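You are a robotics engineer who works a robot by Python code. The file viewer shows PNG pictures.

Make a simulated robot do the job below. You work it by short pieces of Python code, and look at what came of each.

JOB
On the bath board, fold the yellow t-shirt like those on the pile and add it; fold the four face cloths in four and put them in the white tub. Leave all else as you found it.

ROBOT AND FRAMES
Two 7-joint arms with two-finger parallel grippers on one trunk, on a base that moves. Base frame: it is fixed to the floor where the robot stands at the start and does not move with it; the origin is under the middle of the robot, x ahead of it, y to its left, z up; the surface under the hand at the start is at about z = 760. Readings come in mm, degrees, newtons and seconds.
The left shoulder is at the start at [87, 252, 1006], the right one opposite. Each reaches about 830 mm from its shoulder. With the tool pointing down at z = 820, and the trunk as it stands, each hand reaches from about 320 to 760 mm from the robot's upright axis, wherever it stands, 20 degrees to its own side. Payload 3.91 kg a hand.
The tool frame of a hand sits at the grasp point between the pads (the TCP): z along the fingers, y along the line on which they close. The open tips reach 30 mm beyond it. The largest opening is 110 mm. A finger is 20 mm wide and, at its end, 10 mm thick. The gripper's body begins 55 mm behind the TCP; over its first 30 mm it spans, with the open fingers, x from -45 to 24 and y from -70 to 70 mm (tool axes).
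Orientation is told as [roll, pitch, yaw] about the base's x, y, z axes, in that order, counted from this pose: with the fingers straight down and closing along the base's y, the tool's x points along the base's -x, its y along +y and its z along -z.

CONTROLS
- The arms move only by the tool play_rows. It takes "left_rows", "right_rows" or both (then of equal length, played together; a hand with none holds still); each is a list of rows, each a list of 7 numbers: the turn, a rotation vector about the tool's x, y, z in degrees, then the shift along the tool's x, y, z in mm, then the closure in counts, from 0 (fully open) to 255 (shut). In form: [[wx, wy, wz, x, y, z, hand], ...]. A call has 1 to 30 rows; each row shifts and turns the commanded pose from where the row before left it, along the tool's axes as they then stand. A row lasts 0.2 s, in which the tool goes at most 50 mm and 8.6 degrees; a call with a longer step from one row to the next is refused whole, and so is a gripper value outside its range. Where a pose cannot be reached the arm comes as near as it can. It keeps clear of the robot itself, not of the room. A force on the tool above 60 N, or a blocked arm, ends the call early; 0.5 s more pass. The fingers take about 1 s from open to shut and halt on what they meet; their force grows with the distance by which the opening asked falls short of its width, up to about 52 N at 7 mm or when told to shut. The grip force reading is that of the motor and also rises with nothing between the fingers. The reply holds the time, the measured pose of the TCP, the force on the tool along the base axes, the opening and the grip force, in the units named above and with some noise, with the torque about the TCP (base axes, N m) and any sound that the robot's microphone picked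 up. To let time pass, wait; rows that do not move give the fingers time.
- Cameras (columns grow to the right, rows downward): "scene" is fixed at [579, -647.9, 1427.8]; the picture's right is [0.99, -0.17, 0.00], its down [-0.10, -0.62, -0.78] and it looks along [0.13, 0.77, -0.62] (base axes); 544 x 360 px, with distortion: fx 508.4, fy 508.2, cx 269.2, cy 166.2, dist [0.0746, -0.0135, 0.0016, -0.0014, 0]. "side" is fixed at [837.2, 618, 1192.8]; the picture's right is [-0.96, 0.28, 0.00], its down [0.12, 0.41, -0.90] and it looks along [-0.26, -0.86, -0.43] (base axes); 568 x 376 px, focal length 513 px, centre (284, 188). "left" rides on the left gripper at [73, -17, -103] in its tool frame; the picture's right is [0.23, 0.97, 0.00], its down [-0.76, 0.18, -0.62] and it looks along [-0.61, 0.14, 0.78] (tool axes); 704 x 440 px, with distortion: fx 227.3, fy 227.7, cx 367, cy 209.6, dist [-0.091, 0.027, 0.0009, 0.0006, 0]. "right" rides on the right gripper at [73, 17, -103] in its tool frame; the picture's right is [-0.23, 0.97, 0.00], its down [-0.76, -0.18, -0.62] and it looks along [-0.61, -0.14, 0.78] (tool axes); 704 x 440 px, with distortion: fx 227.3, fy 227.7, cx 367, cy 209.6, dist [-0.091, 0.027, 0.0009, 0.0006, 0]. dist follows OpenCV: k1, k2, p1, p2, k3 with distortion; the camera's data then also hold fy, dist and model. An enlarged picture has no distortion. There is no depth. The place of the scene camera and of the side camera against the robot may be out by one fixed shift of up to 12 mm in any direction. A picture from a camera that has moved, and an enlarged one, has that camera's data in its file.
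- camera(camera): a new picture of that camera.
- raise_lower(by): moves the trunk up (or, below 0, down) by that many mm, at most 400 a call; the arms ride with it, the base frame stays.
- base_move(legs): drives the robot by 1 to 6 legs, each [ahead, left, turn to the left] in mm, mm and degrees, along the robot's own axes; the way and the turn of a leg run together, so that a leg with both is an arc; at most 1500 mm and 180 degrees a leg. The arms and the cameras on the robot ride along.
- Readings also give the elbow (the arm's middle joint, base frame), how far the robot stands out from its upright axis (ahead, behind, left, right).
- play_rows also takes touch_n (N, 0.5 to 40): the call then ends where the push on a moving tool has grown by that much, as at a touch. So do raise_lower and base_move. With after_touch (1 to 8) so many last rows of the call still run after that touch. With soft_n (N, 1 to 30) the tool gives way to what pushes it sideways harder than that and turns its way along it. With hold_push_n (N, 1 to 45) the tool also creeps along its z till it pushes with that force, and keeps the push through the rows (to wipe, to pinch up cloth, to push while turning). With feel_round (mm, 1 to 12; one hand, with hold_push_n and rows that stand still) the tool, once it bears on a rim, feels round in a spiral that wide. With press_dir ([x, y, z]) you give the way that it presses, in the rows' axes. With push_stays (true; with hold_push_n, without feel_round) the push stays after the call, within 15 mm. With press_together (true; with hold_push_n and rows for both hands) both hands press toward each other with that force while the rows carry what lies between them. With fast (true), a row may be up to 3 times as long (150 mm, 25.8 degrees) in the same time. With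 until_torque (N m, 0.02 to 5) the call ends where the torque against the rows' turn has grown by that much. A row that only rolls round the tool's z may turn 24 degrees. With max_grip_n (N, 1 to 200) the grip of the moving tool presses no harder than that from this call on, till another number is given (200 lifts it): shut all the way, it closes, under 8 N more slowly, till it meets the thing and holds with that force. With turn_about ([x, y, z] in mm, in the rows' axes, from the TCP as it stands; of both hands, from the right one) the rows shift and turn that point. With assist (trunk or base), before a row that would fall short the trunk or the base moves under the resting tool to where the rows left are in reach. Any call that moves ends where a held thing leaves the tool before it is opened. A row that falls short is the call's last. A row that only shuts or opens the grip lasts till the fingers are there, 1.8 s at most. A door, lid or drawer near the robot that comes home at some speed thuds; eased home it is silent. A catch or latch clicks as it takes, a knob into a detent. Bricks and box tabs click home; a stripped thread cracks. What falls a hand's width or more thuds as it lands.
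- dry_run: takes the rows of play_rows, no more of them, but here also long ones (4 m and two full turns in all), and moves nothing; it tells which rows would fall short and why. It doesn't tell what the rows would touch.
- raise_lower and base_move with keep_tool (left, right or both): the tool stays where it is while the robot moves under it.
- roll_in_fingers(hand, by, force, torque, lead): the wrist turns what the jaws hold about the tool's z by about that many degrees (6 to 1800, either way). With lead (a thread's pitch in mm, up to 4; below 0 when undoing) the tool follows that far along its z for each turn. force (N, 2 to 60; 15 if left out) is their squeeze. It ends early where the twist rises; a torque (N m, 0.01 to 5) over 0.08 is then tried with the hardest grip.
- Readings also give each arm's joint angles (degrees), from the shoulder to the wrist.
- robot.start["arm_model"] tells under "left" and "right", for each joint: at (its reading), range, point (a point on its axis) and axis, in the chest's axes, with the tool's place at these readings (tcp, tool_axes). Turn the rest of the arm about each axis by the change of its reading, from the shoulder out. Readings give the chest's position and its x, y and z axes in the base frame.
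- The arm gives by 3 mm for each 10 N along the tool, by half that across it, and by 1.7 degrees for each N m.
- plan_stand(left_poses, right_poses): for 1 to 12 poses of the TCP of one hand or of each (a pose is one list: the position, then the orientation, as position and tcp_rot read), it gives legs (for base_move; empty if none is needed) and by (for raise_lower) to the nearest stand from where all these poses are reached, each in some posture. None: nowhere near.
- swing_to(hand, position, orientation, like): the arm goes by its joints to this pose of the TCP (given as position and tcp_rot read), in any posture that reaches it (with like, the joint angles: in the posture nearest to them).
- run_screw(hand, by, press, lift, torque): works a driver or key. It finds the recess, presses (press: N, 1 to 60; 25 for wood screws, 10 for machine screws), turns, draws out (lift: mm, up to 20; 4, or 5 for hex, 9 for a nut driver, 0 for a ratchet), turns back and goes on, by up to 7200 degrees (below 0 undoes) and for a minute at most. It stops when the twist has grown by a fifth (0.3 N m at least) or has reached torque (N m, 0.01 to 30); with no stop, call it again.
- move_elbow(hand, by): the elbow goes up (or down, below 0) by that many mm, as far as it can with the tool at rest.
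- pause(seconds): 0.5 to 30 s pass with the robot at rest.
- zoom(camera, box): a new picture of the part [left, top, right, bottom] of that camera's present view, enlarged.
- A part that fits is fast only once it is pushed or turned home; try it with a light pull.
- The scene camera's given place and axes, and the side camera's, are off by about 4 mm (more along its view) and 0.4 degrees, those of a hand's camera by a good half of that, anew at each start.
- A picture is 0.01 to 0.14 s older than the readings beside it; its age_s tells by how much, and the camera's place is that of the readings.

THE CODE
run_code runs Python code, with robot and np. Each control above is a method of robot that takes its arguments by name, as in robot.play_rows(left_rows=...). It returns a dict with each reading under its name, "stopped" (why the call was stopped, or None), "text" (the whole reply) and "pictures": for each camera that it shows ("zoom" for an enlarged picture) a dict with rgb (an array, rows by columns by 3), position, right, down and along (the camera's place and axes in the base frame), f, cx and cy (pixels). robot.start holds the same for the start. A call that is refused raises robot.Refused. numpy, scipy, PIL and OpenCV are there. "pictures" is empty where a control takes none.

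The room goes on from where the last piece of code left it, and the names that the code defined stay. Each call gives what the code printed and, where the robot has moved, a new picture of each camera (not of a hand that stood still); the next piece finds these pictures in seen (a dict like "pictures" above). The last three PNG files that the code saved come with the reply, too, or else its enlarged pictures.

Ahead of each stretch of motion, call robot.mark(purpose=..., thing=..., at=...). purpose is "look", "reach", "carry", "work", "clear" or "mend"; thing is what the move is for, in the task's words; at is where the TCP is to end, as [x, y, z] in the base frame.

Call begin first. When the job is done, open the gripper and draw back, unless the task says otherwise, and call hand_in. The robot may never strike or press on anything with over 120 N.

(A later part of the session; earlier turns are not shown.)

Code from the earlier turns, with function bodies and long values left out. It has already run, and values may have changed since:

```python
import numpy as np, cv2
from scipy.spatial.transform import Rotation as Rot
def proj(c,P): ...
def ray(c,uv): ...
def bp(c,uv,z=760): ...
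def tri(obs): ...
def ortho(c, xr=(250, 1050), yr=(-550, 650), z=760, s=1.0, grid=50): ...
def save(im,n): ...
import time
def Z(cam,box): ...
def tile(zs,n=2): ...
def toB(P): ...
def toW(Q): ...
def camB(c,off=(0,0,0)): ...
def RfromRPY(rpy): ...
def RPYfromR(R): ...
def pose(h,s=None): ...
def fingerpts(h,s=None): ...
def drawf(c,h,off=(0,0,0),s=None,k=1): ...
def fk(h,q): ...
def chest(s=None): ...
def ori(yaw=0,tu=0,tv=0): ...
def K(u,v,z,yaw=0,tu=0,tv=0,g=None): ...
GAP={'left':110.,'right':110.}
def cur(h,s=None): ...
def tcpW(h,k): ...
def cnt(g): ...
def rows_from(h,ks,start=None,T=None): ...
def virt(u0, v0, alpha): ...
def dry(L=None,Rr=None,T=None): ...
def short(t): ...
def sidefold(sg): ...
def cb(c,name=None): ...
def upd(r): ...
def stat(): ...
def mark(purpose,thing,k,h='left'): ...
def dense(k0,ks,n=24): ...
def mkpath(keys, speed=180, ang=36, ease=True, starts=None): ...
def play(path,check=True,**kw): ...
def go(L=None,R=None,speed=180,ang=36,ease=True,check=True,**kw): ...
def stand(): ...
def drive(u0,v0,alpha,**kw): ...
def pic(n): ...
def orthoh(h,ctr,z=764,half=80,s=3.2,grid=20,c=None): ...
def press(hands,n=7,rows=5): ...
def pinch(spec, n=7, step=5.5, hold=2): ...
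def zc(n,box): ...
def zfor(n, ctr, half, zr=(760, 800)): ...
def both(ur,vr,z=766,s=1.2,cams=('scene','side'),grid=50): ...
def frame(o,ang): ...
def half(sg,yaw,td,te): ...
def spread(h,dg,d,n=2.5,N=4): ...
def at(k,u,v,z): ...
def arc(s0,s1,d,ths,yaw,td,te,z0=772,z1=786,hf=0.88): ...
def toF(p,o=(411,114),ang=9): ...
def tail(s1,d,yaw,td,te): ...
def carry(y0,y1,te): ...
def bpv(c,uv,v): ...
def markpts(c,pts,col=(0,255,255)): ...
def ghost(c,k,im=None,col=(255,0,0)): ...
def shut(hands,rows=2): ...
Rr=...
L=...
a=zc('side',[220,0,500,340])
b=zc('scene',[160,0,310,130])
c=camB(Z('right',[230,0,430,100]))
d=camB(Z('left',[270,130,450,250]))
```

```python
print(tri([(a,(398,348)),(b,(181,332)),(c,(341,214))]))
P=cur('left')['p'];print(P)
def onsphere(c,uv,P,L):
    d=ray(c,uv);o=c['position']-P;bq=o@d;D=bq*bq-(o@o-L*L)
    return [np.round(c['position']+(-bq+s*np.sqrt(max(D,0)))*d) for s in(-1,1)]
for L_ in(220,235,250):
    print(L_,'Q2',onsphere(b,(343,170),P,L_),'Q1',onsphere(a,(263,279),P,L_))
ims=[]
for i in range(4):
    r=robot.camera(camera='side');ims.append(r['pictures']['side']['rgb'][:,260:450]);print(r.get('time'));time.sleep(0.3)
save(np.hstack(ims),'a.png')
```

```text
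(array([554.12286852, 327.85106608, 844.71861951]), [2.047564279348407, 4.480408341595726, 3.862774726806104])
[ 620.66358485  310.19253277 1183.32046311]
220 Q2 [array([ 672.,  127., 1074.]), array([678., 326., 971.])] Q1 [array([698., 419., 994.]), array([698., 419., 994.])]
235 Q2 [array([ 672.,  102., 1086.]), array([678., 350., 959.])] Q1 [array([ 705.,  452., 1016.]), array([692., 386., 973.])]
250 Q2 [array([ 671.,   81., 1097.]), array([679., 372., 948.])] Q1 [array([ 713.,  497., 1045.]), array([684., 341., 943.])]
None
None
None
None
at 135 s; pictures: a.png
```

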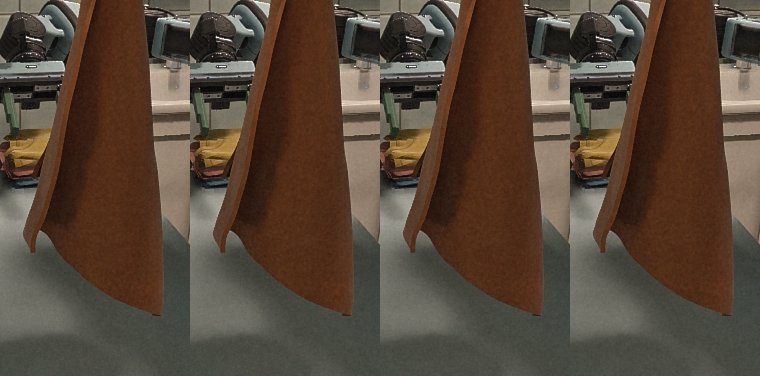

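```python
def smooth(path,w=5):
    out={}
    for h,ks in path.items():
        c=cur(h);kk=[c]*(w-1)+ks+[ks[-1]]*(w-1);o=[]
        for i in range(len(ks)+w-1):
            W=kk[i:i+w]
            o.append(dict(p=np.mean([k['p'] for k in W],0),R=Rot.from_matrix([k['R'] for k in W]).mean().as_matrix(),g=float(np.mean([k['g'] for k in W]))))
        out[h]=o
    return out
def gos(L=None,R=None,speed=200,ang=41,check=True,**kw):
    keys={}
    if L: keys['left']=L
    if R: keys['right']=R
    return play(smooth(mkpath(keys,speed,ang,False)),check,**kw)
def turned(k,deg,p=None,g=None):
    return dict(p=np.array(p,float) if p is not None else k['p'].copy(),R=Rot.from_euler('z',deg,degrees=True).as_matrix()@k['R'],g=g)
c0=cur('left')
mark('reach','orange face cloth',K(610,265,977,-90,0,88),'right')
gos(L=[turned(c0,-42,(610,305,1185)),turned(c0,-85,(600,300,1185))],R=[K(610,60,955,-90,0,76,g=65),K(610,150,975,-90,0,88,g=60)]);stat()
a=zc('side',[220,0,500,340]);b=zc('scene',[150,0,300,130]);c=camB(Z('right',[200,0,540,212]))
save(tile([a,b,c]),'a.png')
```

```text
t 138.5 stopped None
l tip [ 599.4  300.1 1185.1] z-axis [ 0.37 -0.6  -0.71] gap 3.2 gf 52.4 F [-0.1, 0.1, -0.2] q [146, 35, -57, 91, -74, 89, 13]
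r tip [610.1 150.  975.2] z-axis [ 0.    1.   -0.03] gap 61.4 gf 0.1 F [0.2, -0.2, -0.9] q [97, 45, -56, 101, 144, -46, 115]
at 139 s; pictures: scene, right, left, side, a.png
```

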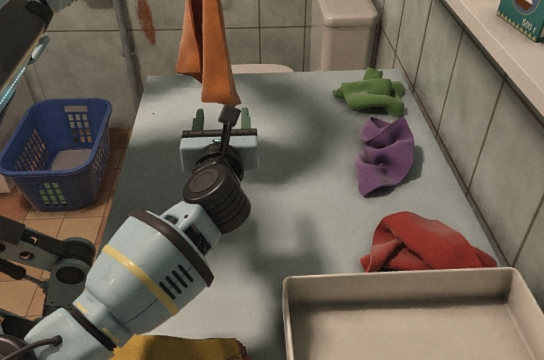

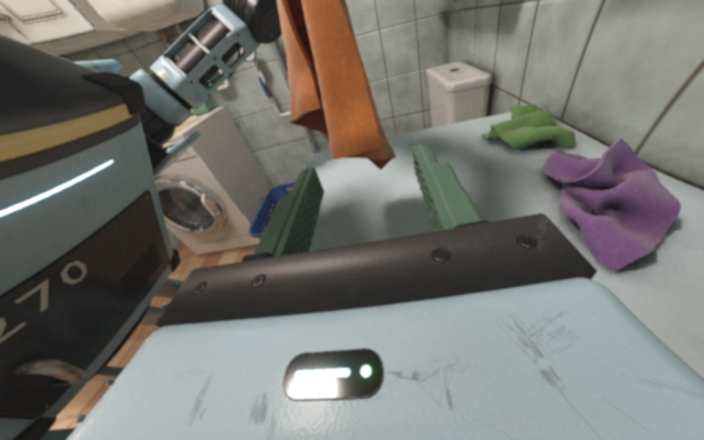

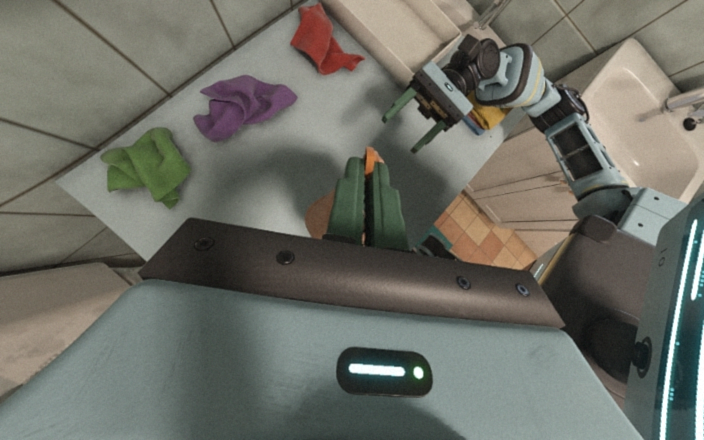

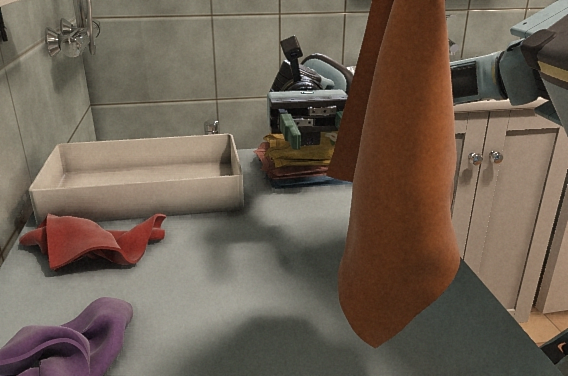

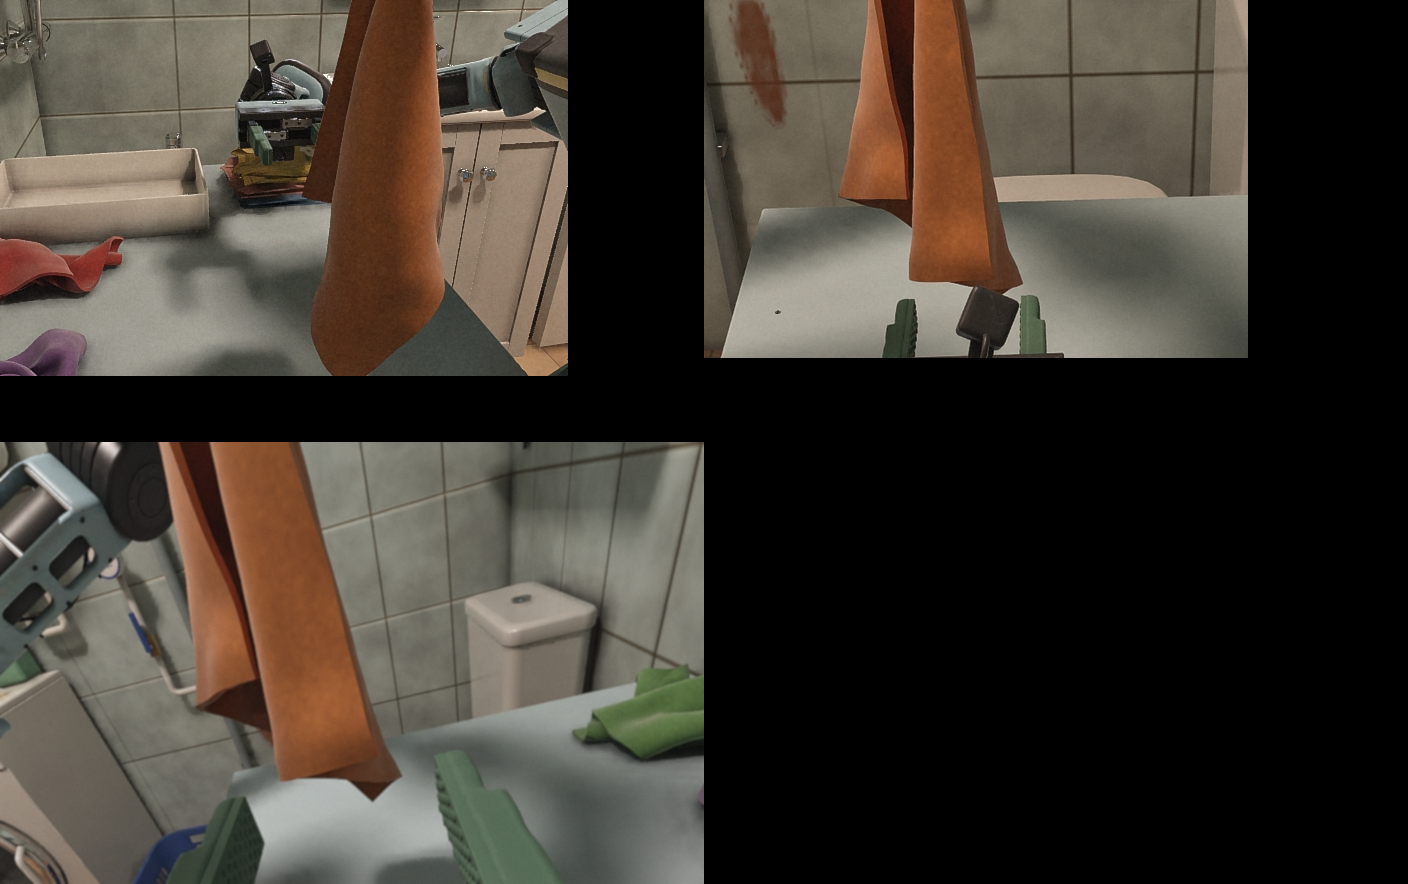

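```python
a=zc('side',[220,0,500,340]);b=zc('scene',[150,0,300,130]);c=camB(Z('right',[200,0,540,212]))
save(tile([a,b,c]),'a.png')
for nm,o in(('Q2',[(b,(204,198)),(c,(253,240))]),('Q2bend',[(b,(136,198)),(c,(197,266))]),('Q1',[(b,(286,280)),(c,(373,295))]),('Q1bend',[(b,(206,280)),(c,(280,338))]),('Q1 side',[(b,(286,280)),(a,(303,198))])):
    p,e=tri(o);print(nm,np.round(p),np.round(e,1),np.linalg.norm(p-cur('left')['p']))
```

```text
Q2 [ 570.  239. 1000.] [0.6 0.6] 197.64781337302657
Q2bend [524. 274. 984.] [2.4 2.4] 216.93818099395622
Q1 [ 624.  120. 1010.] [0.3 0.3] 252.42450499531915
Q1bend [570. 219. 954.] [3.2 3.2] 246.41613013172739
Q1 side [619. 214. 953.] [0.3 0.3] 248.5078681398975
at 141 s; pictures: a.png
```

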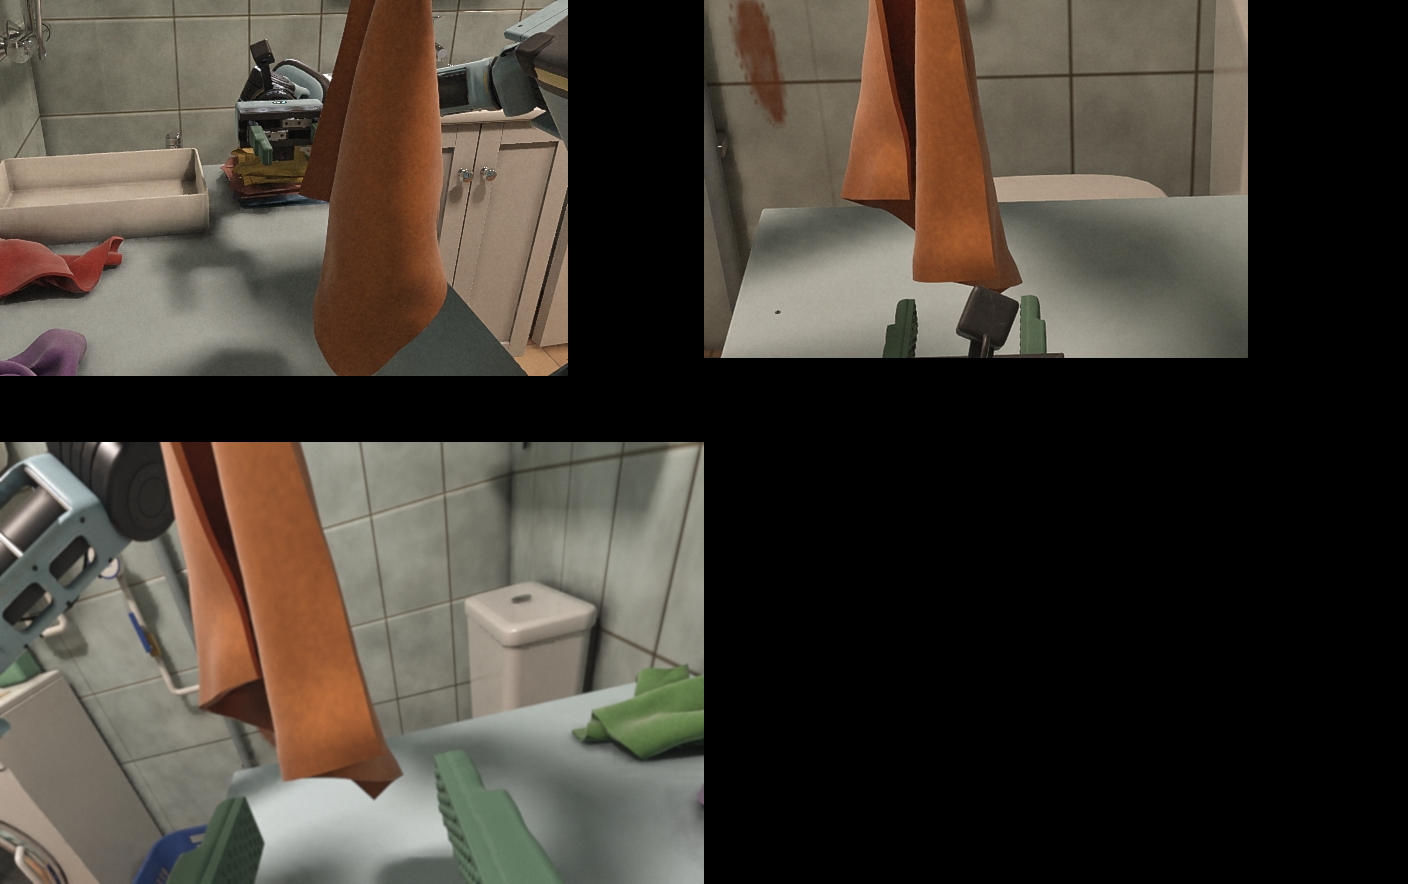

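```python
def H(p,az,pitch=0,g=None,top=True):
    # level hand pointing to azimuth az, pitched up by pitch, closing level, camera on top
    z=np.array([np.cos(np.radians(az))*np.cos(np.radians(pitch)),np.sin(np.radians(az))*np.cos(np.radians(pitch)),np.sin(np.radians(pitch))])
    y=np.cross(z,[0,0,1.]);y/=np.linalg.norm(y);y=y if top else -y
    return dict(p=np.array(p,float),R=np.stack([np.cross(y,z),y,z],1),g=g)
c0=cur('left');print(np.round(cur('right')['R'],2),np.round(H((0,0,0),90)['R'],2))
L=[turned(c0,-25,(600,310,1185)),turned(c0,-50,(600,320,1185))];Rr=[H((612,145,968),106,0,56),H((600,165,960),122,0,50)]
print(short(dry(L+[L[-1]],Rr+[H((535,268,962),124,0,50)])))
gos(L=L,R=Rr);upd(robot.pause(seconds=1));stat()
a=zc('side',[280,0,560,340]);b=zc('scene',[120,0,290,140]);c=camB(Z('right',[200,0,540,212]))
save(tile([a,b,c]),'a.png')
```

```text
[[-0.    1.    0.  ]
 [ 0.03  0.    1.  ]
 [ 1.    0.   -0.03]] [[-0.  1.  0.]
 [ 0. -0.  1.]
 [ 1.  0.  0.]]
every row is in reach
t 144.2 stopped None
l tip [ 600.6  319.6 1184.6] z-axis [-0.22 -0.67 -0.71] gap 3.2 gf 52.0 F [-0.3, 0.2, -0.1] q [145, 24, -56, 56, -52, 111, -44]
r tip [600.3 164.9 960. ] z-axis [-0.53  0.85  0.  ] gap 49.4 gf 0.1 F [0.2, -0.4, -0.6] q [100, 23, -49, 69, 146, -90, 106]
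at 144 s; pictures: scene, right, left, side, a.png
```

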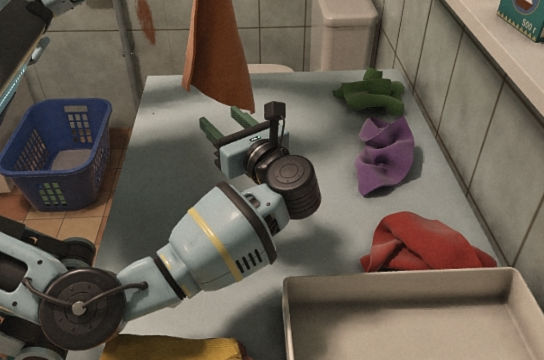

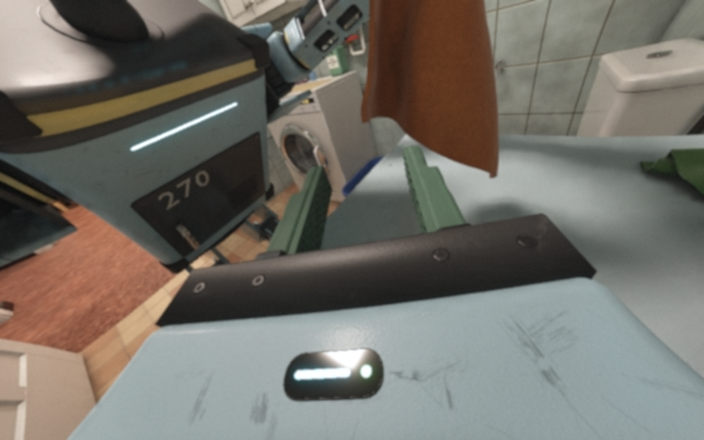

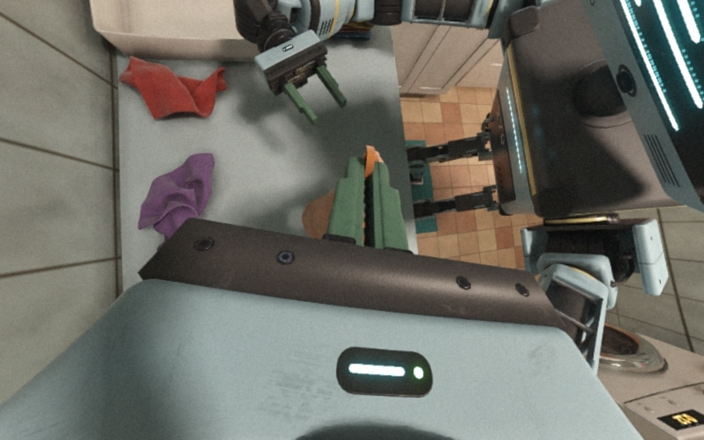

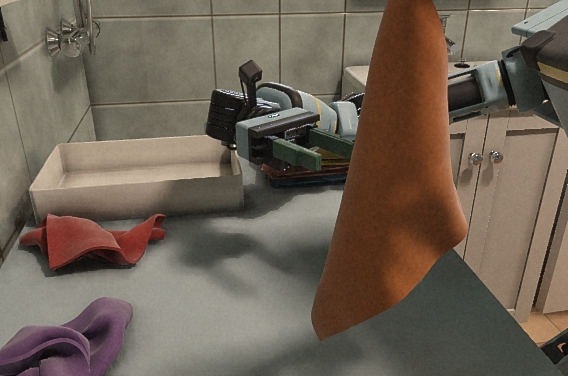

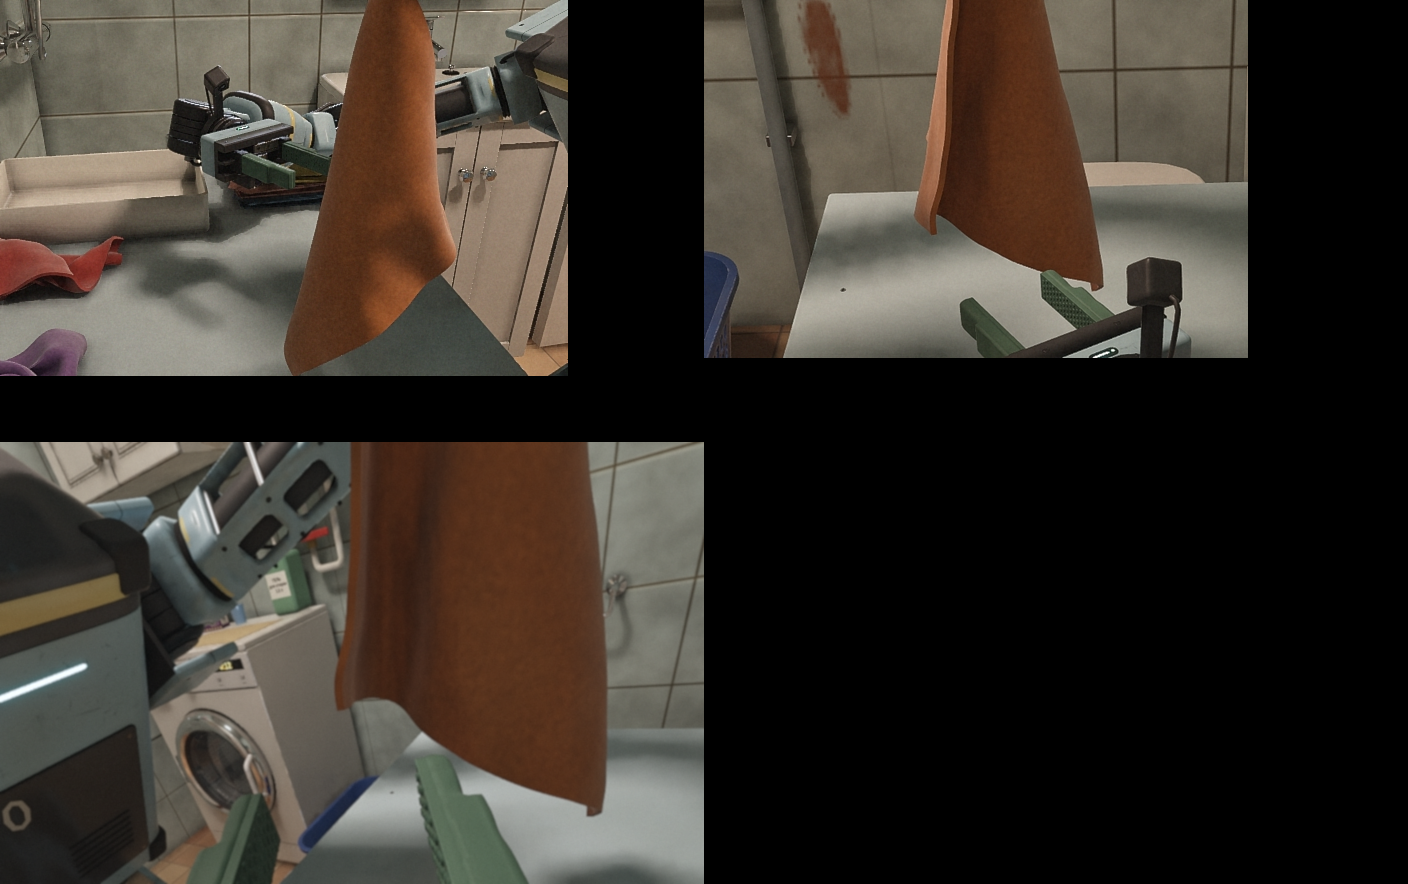

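```python
a=zc('side',[280,0,560,340]);b=zc('scene',[120,0,290,140]);c=camB(Z('right',[200,0,540,212]))
P=cur('left')['p']
print(tri([(b,(230,234)),(c,(341,267))]),onsphere(b,(230,234),P,248),onsphere(c,(341,267),P,248))
k=H((538,272,966),120,0,46)
save(tile([{'rgb':ghost(b,k)},{'rgb':ghost(c,k)}]),'a.png')
```

```text
(array([546.17898307, 246.61271113, 960.17647762]), [3.6473688487356926, 3.6473688487357547]) [array([ 559.,  141., 1017.]), array([544., 253., 953.])] [array([612., 160., 996.]), array([525., 279., 952.])]
at 144 s; pictures: a.png
```

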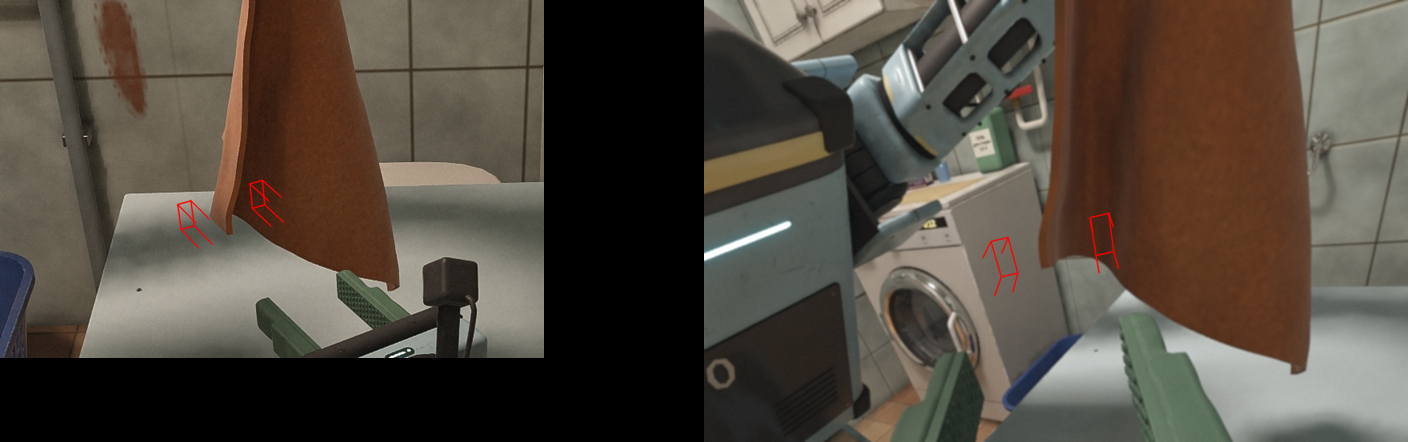

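```python
k=H((533,272,969),120,10,42)
mark('reach','orange face cloth',k,'right')
go(R=[H((560,226,962),120,8,42),k],speed=110)
c=camB(Z('right',[260,60,480,198]))
shut(['right']);stat()
save(tile([c,Z('right',[260,60,480,198]),Z('scene',[130,30,270,130])]),'a.png')
```

```text
t 147.3 stopped None
l tip [ 600.6  319.6 1184.7] z-axis [-0.22 -0.67 -0.71] gap 3.2 gf 52.3 F [-0.3, 0.3, -0.1] q [145, 24, -56, 56, -52, 111, -44]
r tip [532.3 271.8 969.2] z-axis [-0.49  0.85  0.17] gap 2.6 gf 52.4 F [0.3, -0.3, -0.8] q [89, 16, -48, 86, 143, -69, 111]
at 148 s; pictures: scene, right, side, a.png
```

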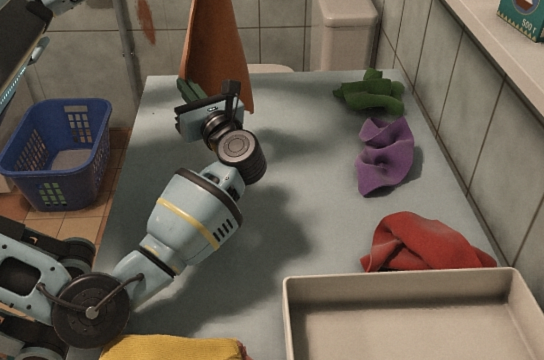

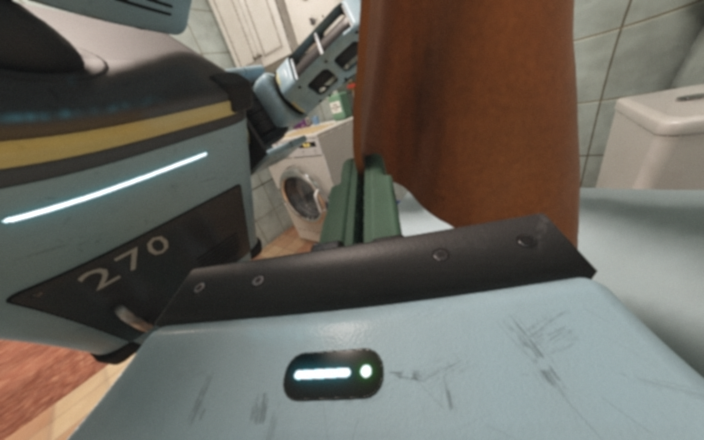

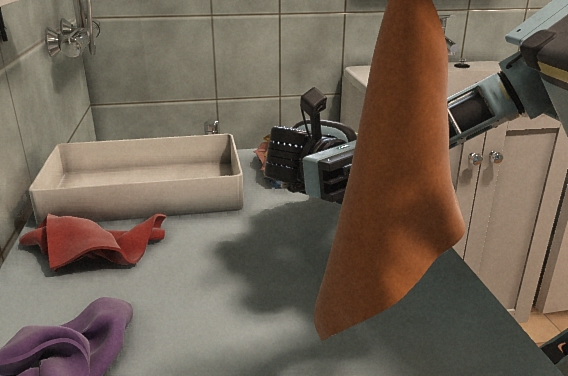

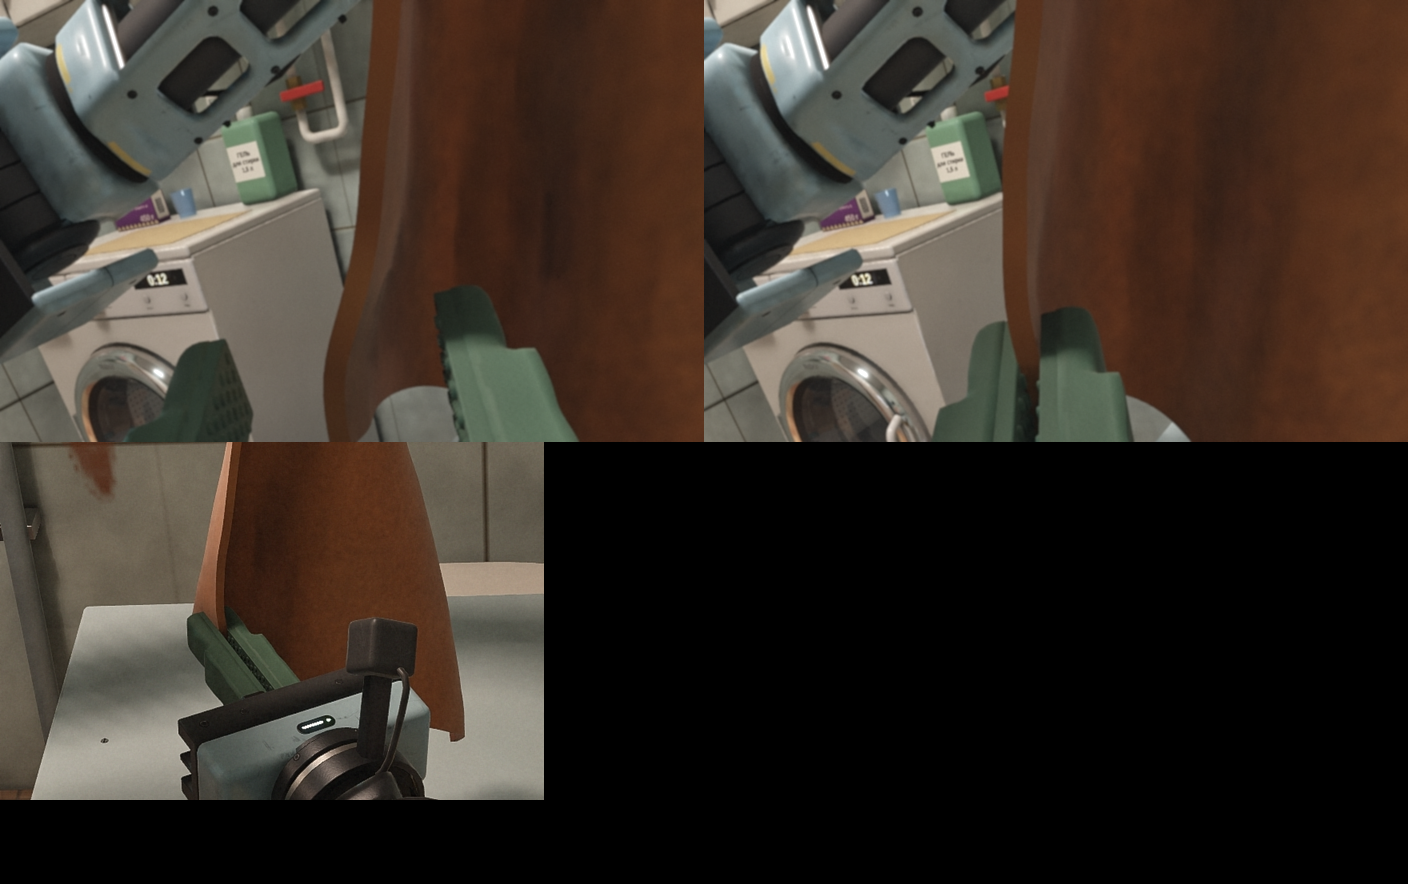

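```python
def pair(mid,vec,D):
    v=np.array(vec,float);v*=D/2/np.linalg.norm(v);return np.array(mid)+v,np.array(mid)-v
L=[];Rr=[]
for mid,vec,(azl,pl),(azr,pr) in(((560,280,1075),(50,140,170),(-102,-36),(108,-18)),((550,250,1072),(22,205,90),(-95,-24),(98,-45)),((540,220,1070),(0,230,0),(-90,-12),(90,-68))):
    pl_,pr_=pair(mid,vec,229);L.append(H(pl_,azl,pl));Rr.append(H(pr_,azr,pr))
print(np.round(cur('left')['R'],2),np.round(H((0,0,0),-108,-45)['R'],2))
mark('work','orange face cloth',Rr[-1],'right')
gos(L=L,R=Rr,speed=150,ang=38);stat()
save(tile([Z('side',[280,0,560,340]),Z('scene',[120,0,290,170])]),'a.png')
```

```text
[[-0.16 -0.96 -0.22]
 [-0.7   0.27 -0.67]
 [ 0.7   0.05 -0.71]] [[-0.22 -0.95 -0.22]
 [-0.67  0.31 -0.67]
 [ 0.71  0.   -0.71]]
t 151.5 stopped None
l tip [ 540.   335.2 1070.6] z-axis [-0.01 -0.98 -0.2 ] gap 3.2 gf 52.2 F [-0.4, -0.2, 0.4] q [102, 58, -40, 112, -42, 59, -41]
r tip [ 540.8  105.3 1069.3] z-axis [-0.    0.37 -0.93] gap 2.6 gf 52.2 F [0.1, 0.9, -0.4] q [145, 35, -69, 96, 120, -98, 162]
at 152 s; pictures: scene, right, left, side, a.png
```

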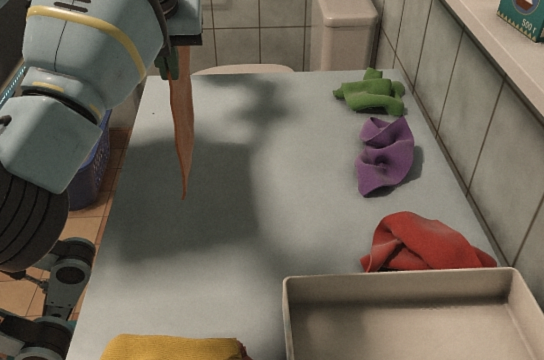

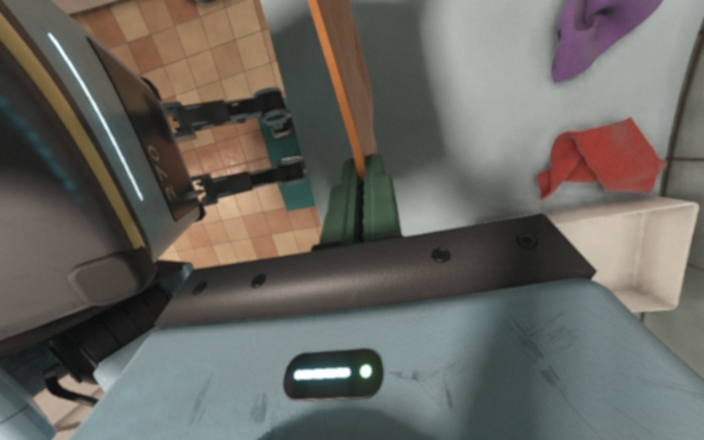

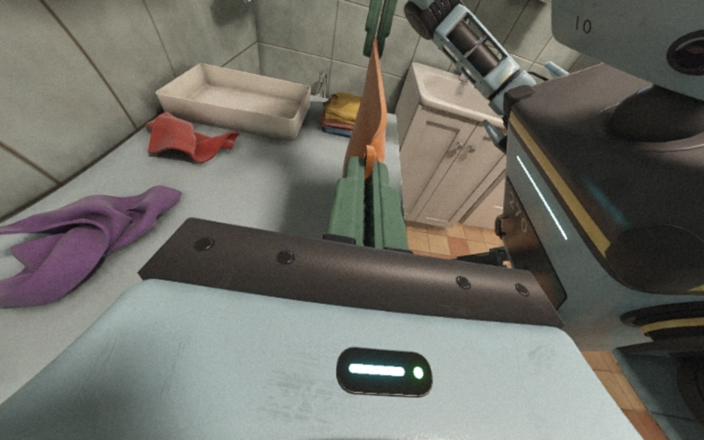

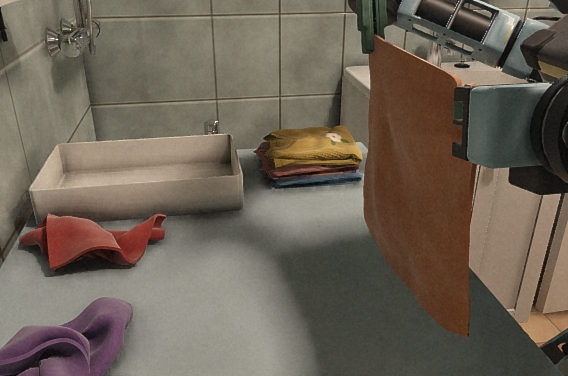

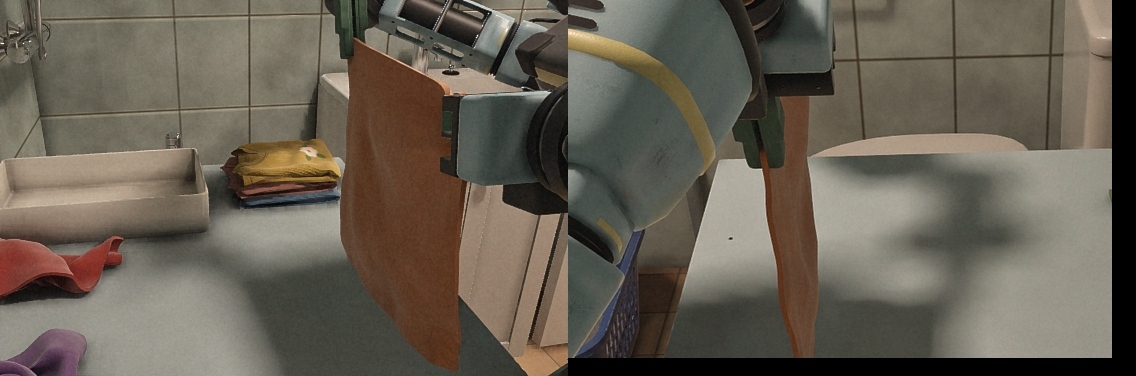

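```python
a=zc('side',[280,0,560,376]);b=zc('scene',[120,0,290,220])
def bpu(c,uv,u):
    d=ray(c,uv);t=(u-c['position'][0])/d[...,0];return c['position']+t[...,None]*d
save(tile([a,b]),'a.png')
cs=pic('side');cc=pic('scene')
print(tri([(cs,(364,222)),(cc,(184,199))]),bpu(cs,(468,336),548),bpu(cs,(364,222),548))
W=frame((0,0),0)
def foldkeys(vm,D,ue,tdl,tdr,te,yr=-90,yl=90):
    pts=[(ue-70,1040,0),(ue-10,1008,-5),(ue+60,965,-10),(ue+125,915,-10),(ue+160,888,-5),(ue+125,893,0),(ue+70,872,.4),(ue+28,830,.8),(ue+10,785,1)]
    L=[];Rr=[]
    for i,(u,z,t) in enumerate(pts):
        ts=t if t<0 else t*te
        L.append(W(u,vm+D/2,z,yl,ts,-np.interp(i,[0,4,8],[75,62,tdl])));Rr.append(W(u,vm-D/2,z,yr,ts,tdr))
    return L,Rr
for vm,ue,te,yr in((220,530,35,-90),(260,540,35,-90),(260,540,35,-75),(260,540,25,-80),(280,550,35,-80)):
    L,Rr=foldkeys(vm,228,ue,48,22,te,yr);print(vm,ue,te,yr,short(dry(L,Rr)))
```

```text
(array([533.93731619, 100.75887313, 827.1264646 ]), [0.9013123151023387, 0.9013123151024671]) [548.         418.91361412 895.54867913] [548.         142.57020627 851.89577436]
220 530 35 -90 every row is in reach
260 540 35 -90 every row is in reach
260 540 35 -75 every row is in reach
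260 540 25 -80 every row is in reach
280 550 35 -80 every row is in reach
at 154 s; pictures: scene, side, a.png
```

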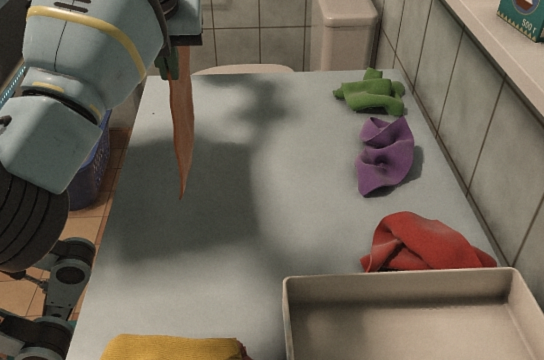

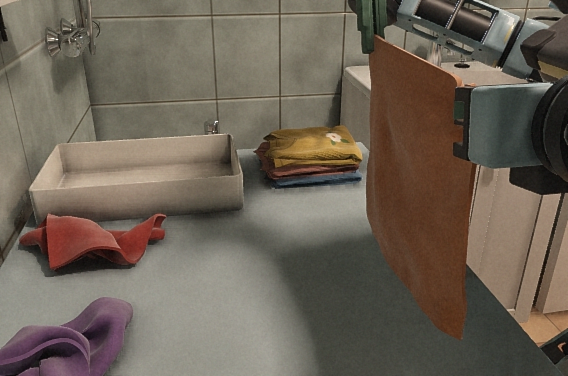

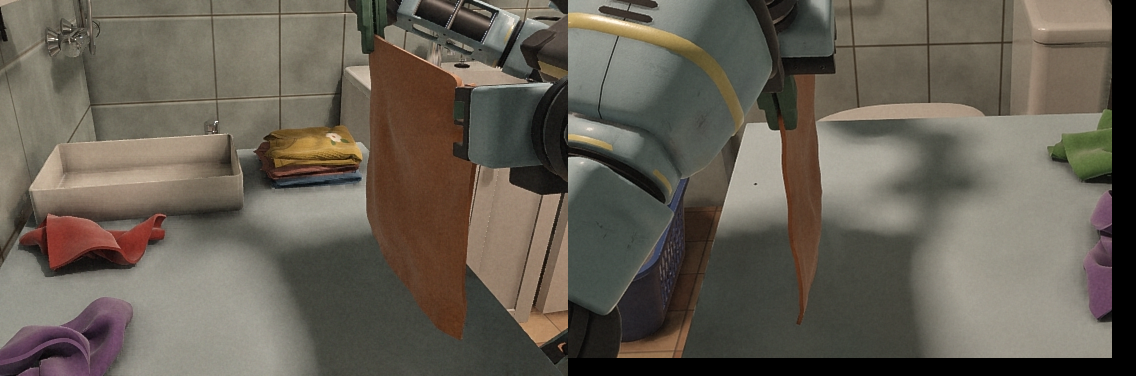

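```python
def handpts(h,k):
    sy=-17 if h=='left' else 17;g=(k['g'] if k['g'] is not None else GAP[h])/2
    pts={'finger':[(x,s*(g+y),z) for x in(-10,10) for s in(1,-1) for y,z in((0,30),(10,30),(15,0),(15,-55))],
         'body':[(x,y,z) for x in(-45,-10,24) for y in(-72,-36,0,36,72) for z in(-55,-85,-115)],
         'cam':[(73+x,sy+y,-103+z) for x in(-15,35) for y in(-22,22) for z in(12,-38)],
         'wrist':[(x,y,z) for x in(-50,50) for y in(-50,50) for z in(-150,-240)]}
    return {n:k['p']+(np.array(p,float)-[0,0,30])@k['R'].T for n,p in pts.items()}
def low(h,k): return {n:round(float(p[:,2].min())) for n,p in handpts(h,k).items()}
vm,D=235,228
pts=[(535,1030,0,76),(570,1000,-4,72),(630,955,-8,66),(685,910,-8,62),(712,890,-4,60)]
L=[W(u,vm+D/2,z,90,ts,-td) for u,z,ts,td in pts];Rr=[W(u,vm-D/2,z,-90,ts,22) for u,z,ts,td in pts]
print(low('left',L[-1]),low('left',W(570,350,785,90,35,-48)),low('left',W(570,350,785,90,35,-42)),low('left',W(570,350,785,90,25,-48)))
mark('work','orange face cloth',Rr[-1],'right')
go(L=L,R=Rr,speed=150);stat()
save(both((480,780),(60,420),z=767,s=1.4,cams=('scene','side','left'),grid=20),'b.png')
```

```text
{'finger': 881, 'body': 888, 'cam': 998, 'wrist': 933} {'finger': 773, 'body': 763, 'cam': 884, 'wrist': 825} {'finger': 774, 'body': 771, 'cam': 888, 'wrist': 838} {'finger': 774, 'body': 776, 'cam': 895, 'wrist': 839}
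t 156.4 stopped None
l tip [711.1 349.4 889.5] z-axis [-0.03 -0.86 -0.5 ] gap 3.2 gf 52.0 F [-0.4, -1.1, 0.1] q [107, 37, -56, 67, -58, 79, -62]
r tip [711.9 122.3 889.5] z-axis [-0.07  0.38 -0.92] gap 2.6 gf 51.6 F [0.1, 1.6, -0.5] q [128, 20, -79, 61, 106, -90, 133]
at 156 s; pictures: scene, right, left, side, b.png
```

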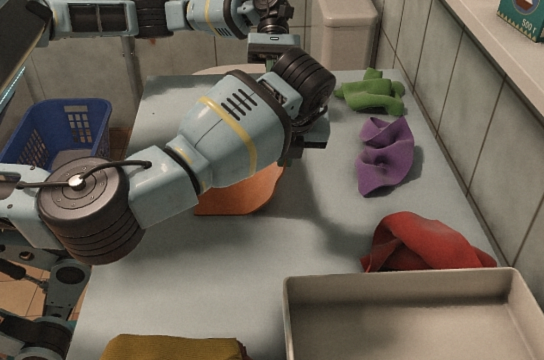

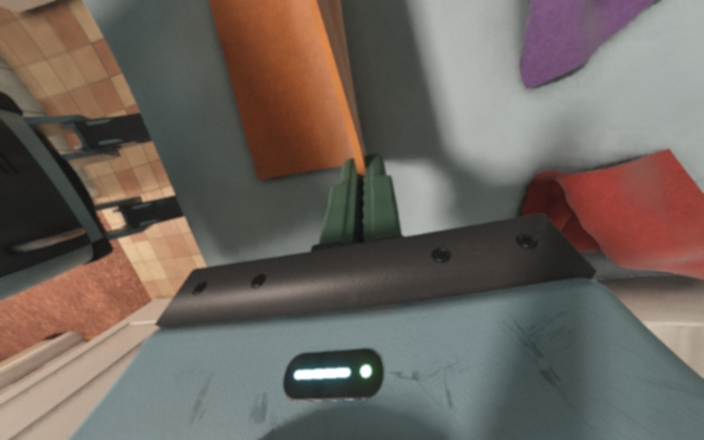

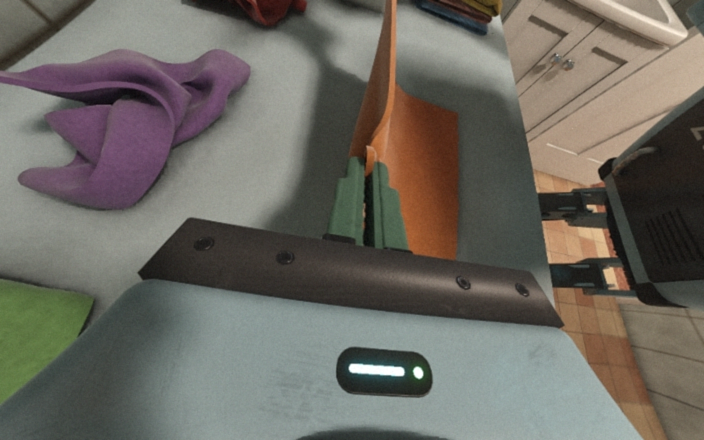

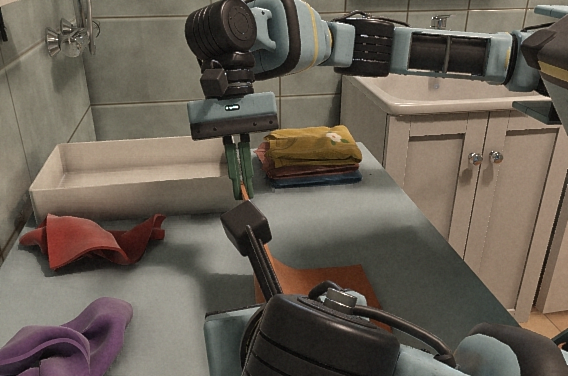

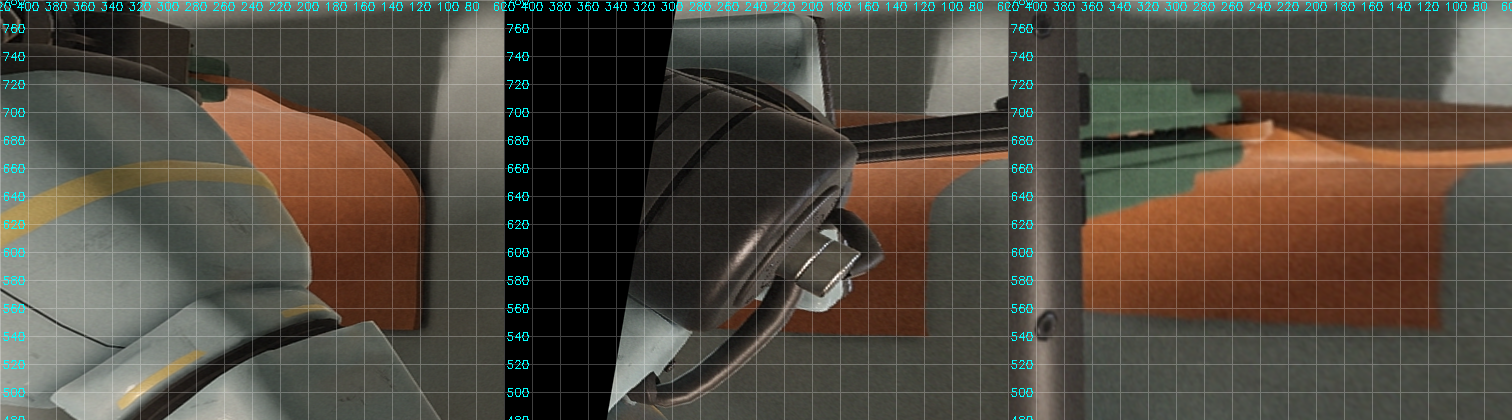

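```python
cr=pic('right');eR=bp(cr,(260,179),766);cl=pic('left');eL=bp(cl,[(458,114),(458,255)],767);print(eR,eL)
uR=eR[0]+17;uL=eL[1][0]+19
def back(u1,v,yaw,tds,te,z1=785):
    return [W(u1+105,v,888,yaw,te*.1,tds[0]),W(u1+55,v,866,yaw,te*.45,tds[1]),W(u1+16,v,826,yaw,te*.8,tds[2]),W(u1,v,z1,yaw,te,tds[3])]
L=back(uL,348,90,(-57,-52,-47,-43),32,786);Rr=back(uR,123,-90,(22,22,22,22),35,783)
print(low('left',L[-1]),low('right',Rr[-1]))
go(L=L,R=Rr,speed=120);stat()
save(both((500,720),(80,400),z=772,s=1.5,cams=('scene','side'),grid=20),'b.png')
save(tile([Z('left',[240,60,520,235]),Z('right',[220,60,500,235])]),'a.png')
```

```text
[545.20755639 130.01180161 766.        ] [[543.45958945 114.02458802 767.        ]
 [554.31480552 359.60107806 767.        ]]
{'finger': 775, 'body': 775, 'cam': 892, 'wrist': 842} {'finger': 774, 'body': 792, 'cam': 890, 'wrist': 876}
t 159.4 stopped None
l tip [573.2 348.8 786.6] z-axis [ 0.38 -0.68 -0.62] gap 3.2 gf 52.4 F [-0.3, -1.4, 0.2] q [88, 64, -62, 126, -103, 42, -47]
r tip [562.7 122.7 783.3] z-axis [ 0.53  0.37 -0.76] gap 2.6 gf 52.4 F [0.0, 1.2, -0.7] q [104, 45, -79, 134, 44, -72, 172]
at 159 s; pictures: scene, right, left, side, b.png, a.png
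```

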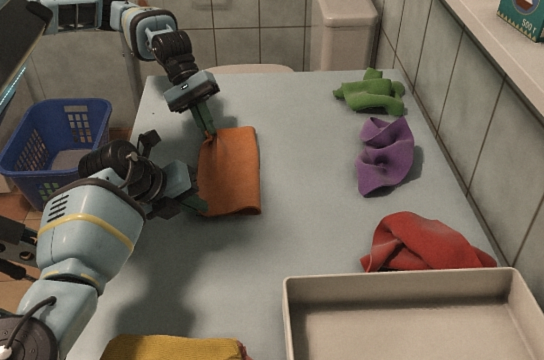

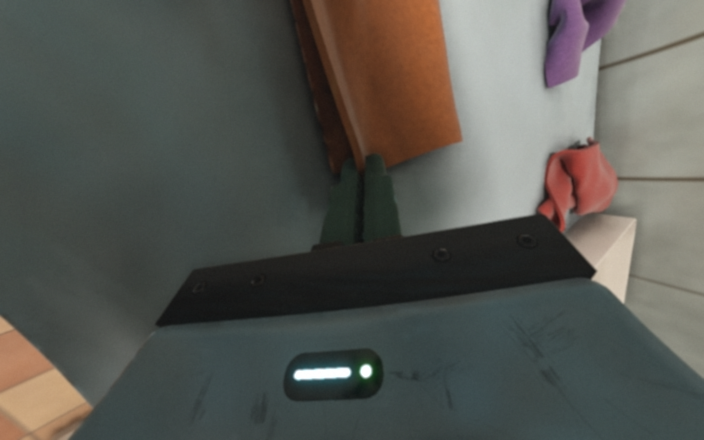

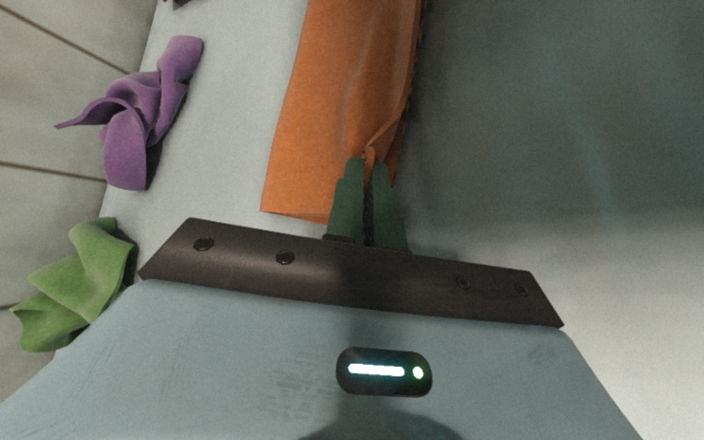

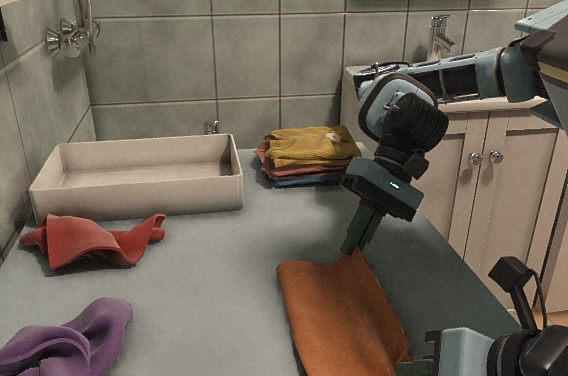

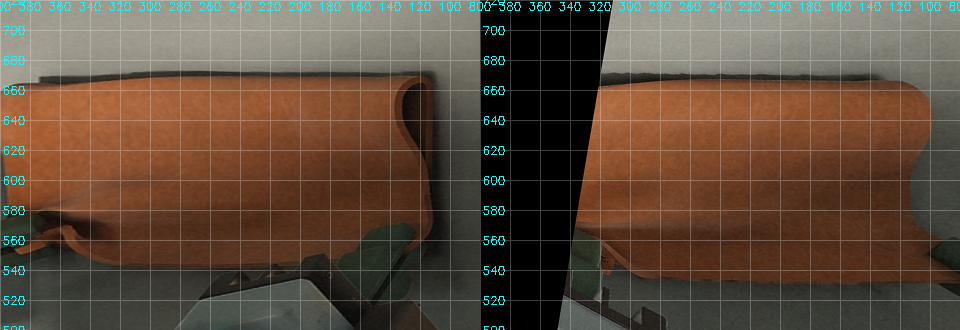

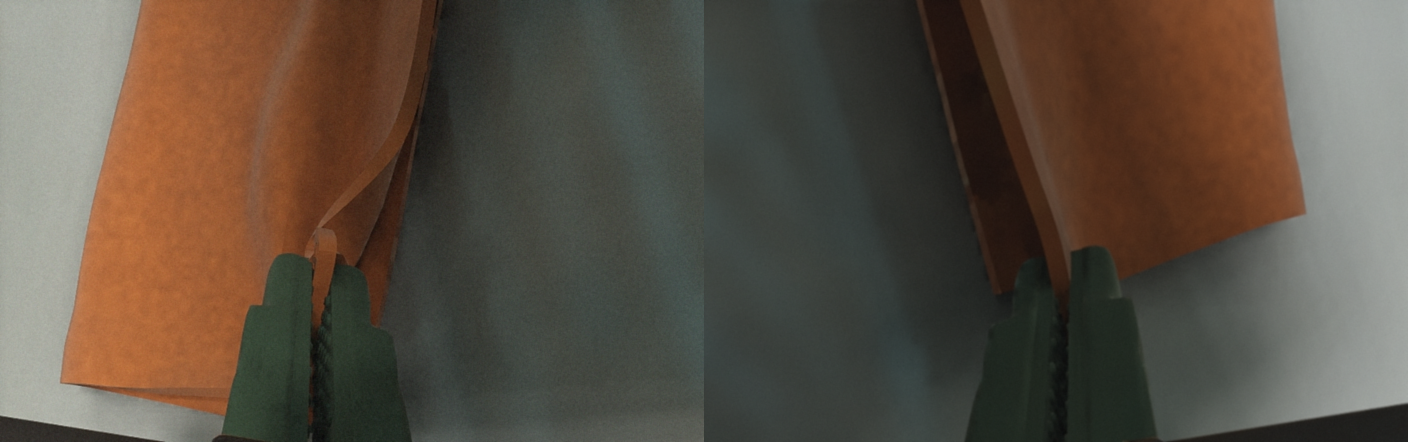

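```python
def along(k,d,dz=0,g=None): return dict(p=k['p']+d*k['R'][:,2]+[0,0,dz],R=k['R'],g=g)
cl_,cr_=cur('left'),cur('right')
mark('clear','orange face cloth',W(540,400,860,70,15,-30),'left')
go(L=[along(cl_,-2,3,16),along(cl_,-30,3,18),W(545,400,865,75,18,-28,g=30)],R=[along(cr_,-2,3,16),dict(along(cr_,-30,3,18),R=W(0,0,0,-84,27,20)['R']),W(545,110,865,-65,12,12,g=30)],speed=110);stat()
save(both((500,720),(80,400),z=772,s=1.5,cams=('scene','side','left'),grid=20),'b.png')
save(tile([Z('scene',[170,105,290,230]),Z('left',[200,0,520,200])]),'a.png')
```

```text
t 161.2 stopped None
l tip [545.1 400.3 865.3] z-axis [ 0.28 -0.47 -0.84] gap 28.4 gf 0.0 F [0.1, -0.1, 0.0] q [104, 65, -57, 129, -90, 73, -48]
r tip [544.3 109.8 865.2] z-axis [ 0.21  0.21 -0.96] gap 28.6 gf 0.0 F [-0.4, 0.0, -0.4] q [118, 36, -68, 122, 83, -94, 146]
at 161 s; pictures: scene, right, left, side, b.png, a.png
```

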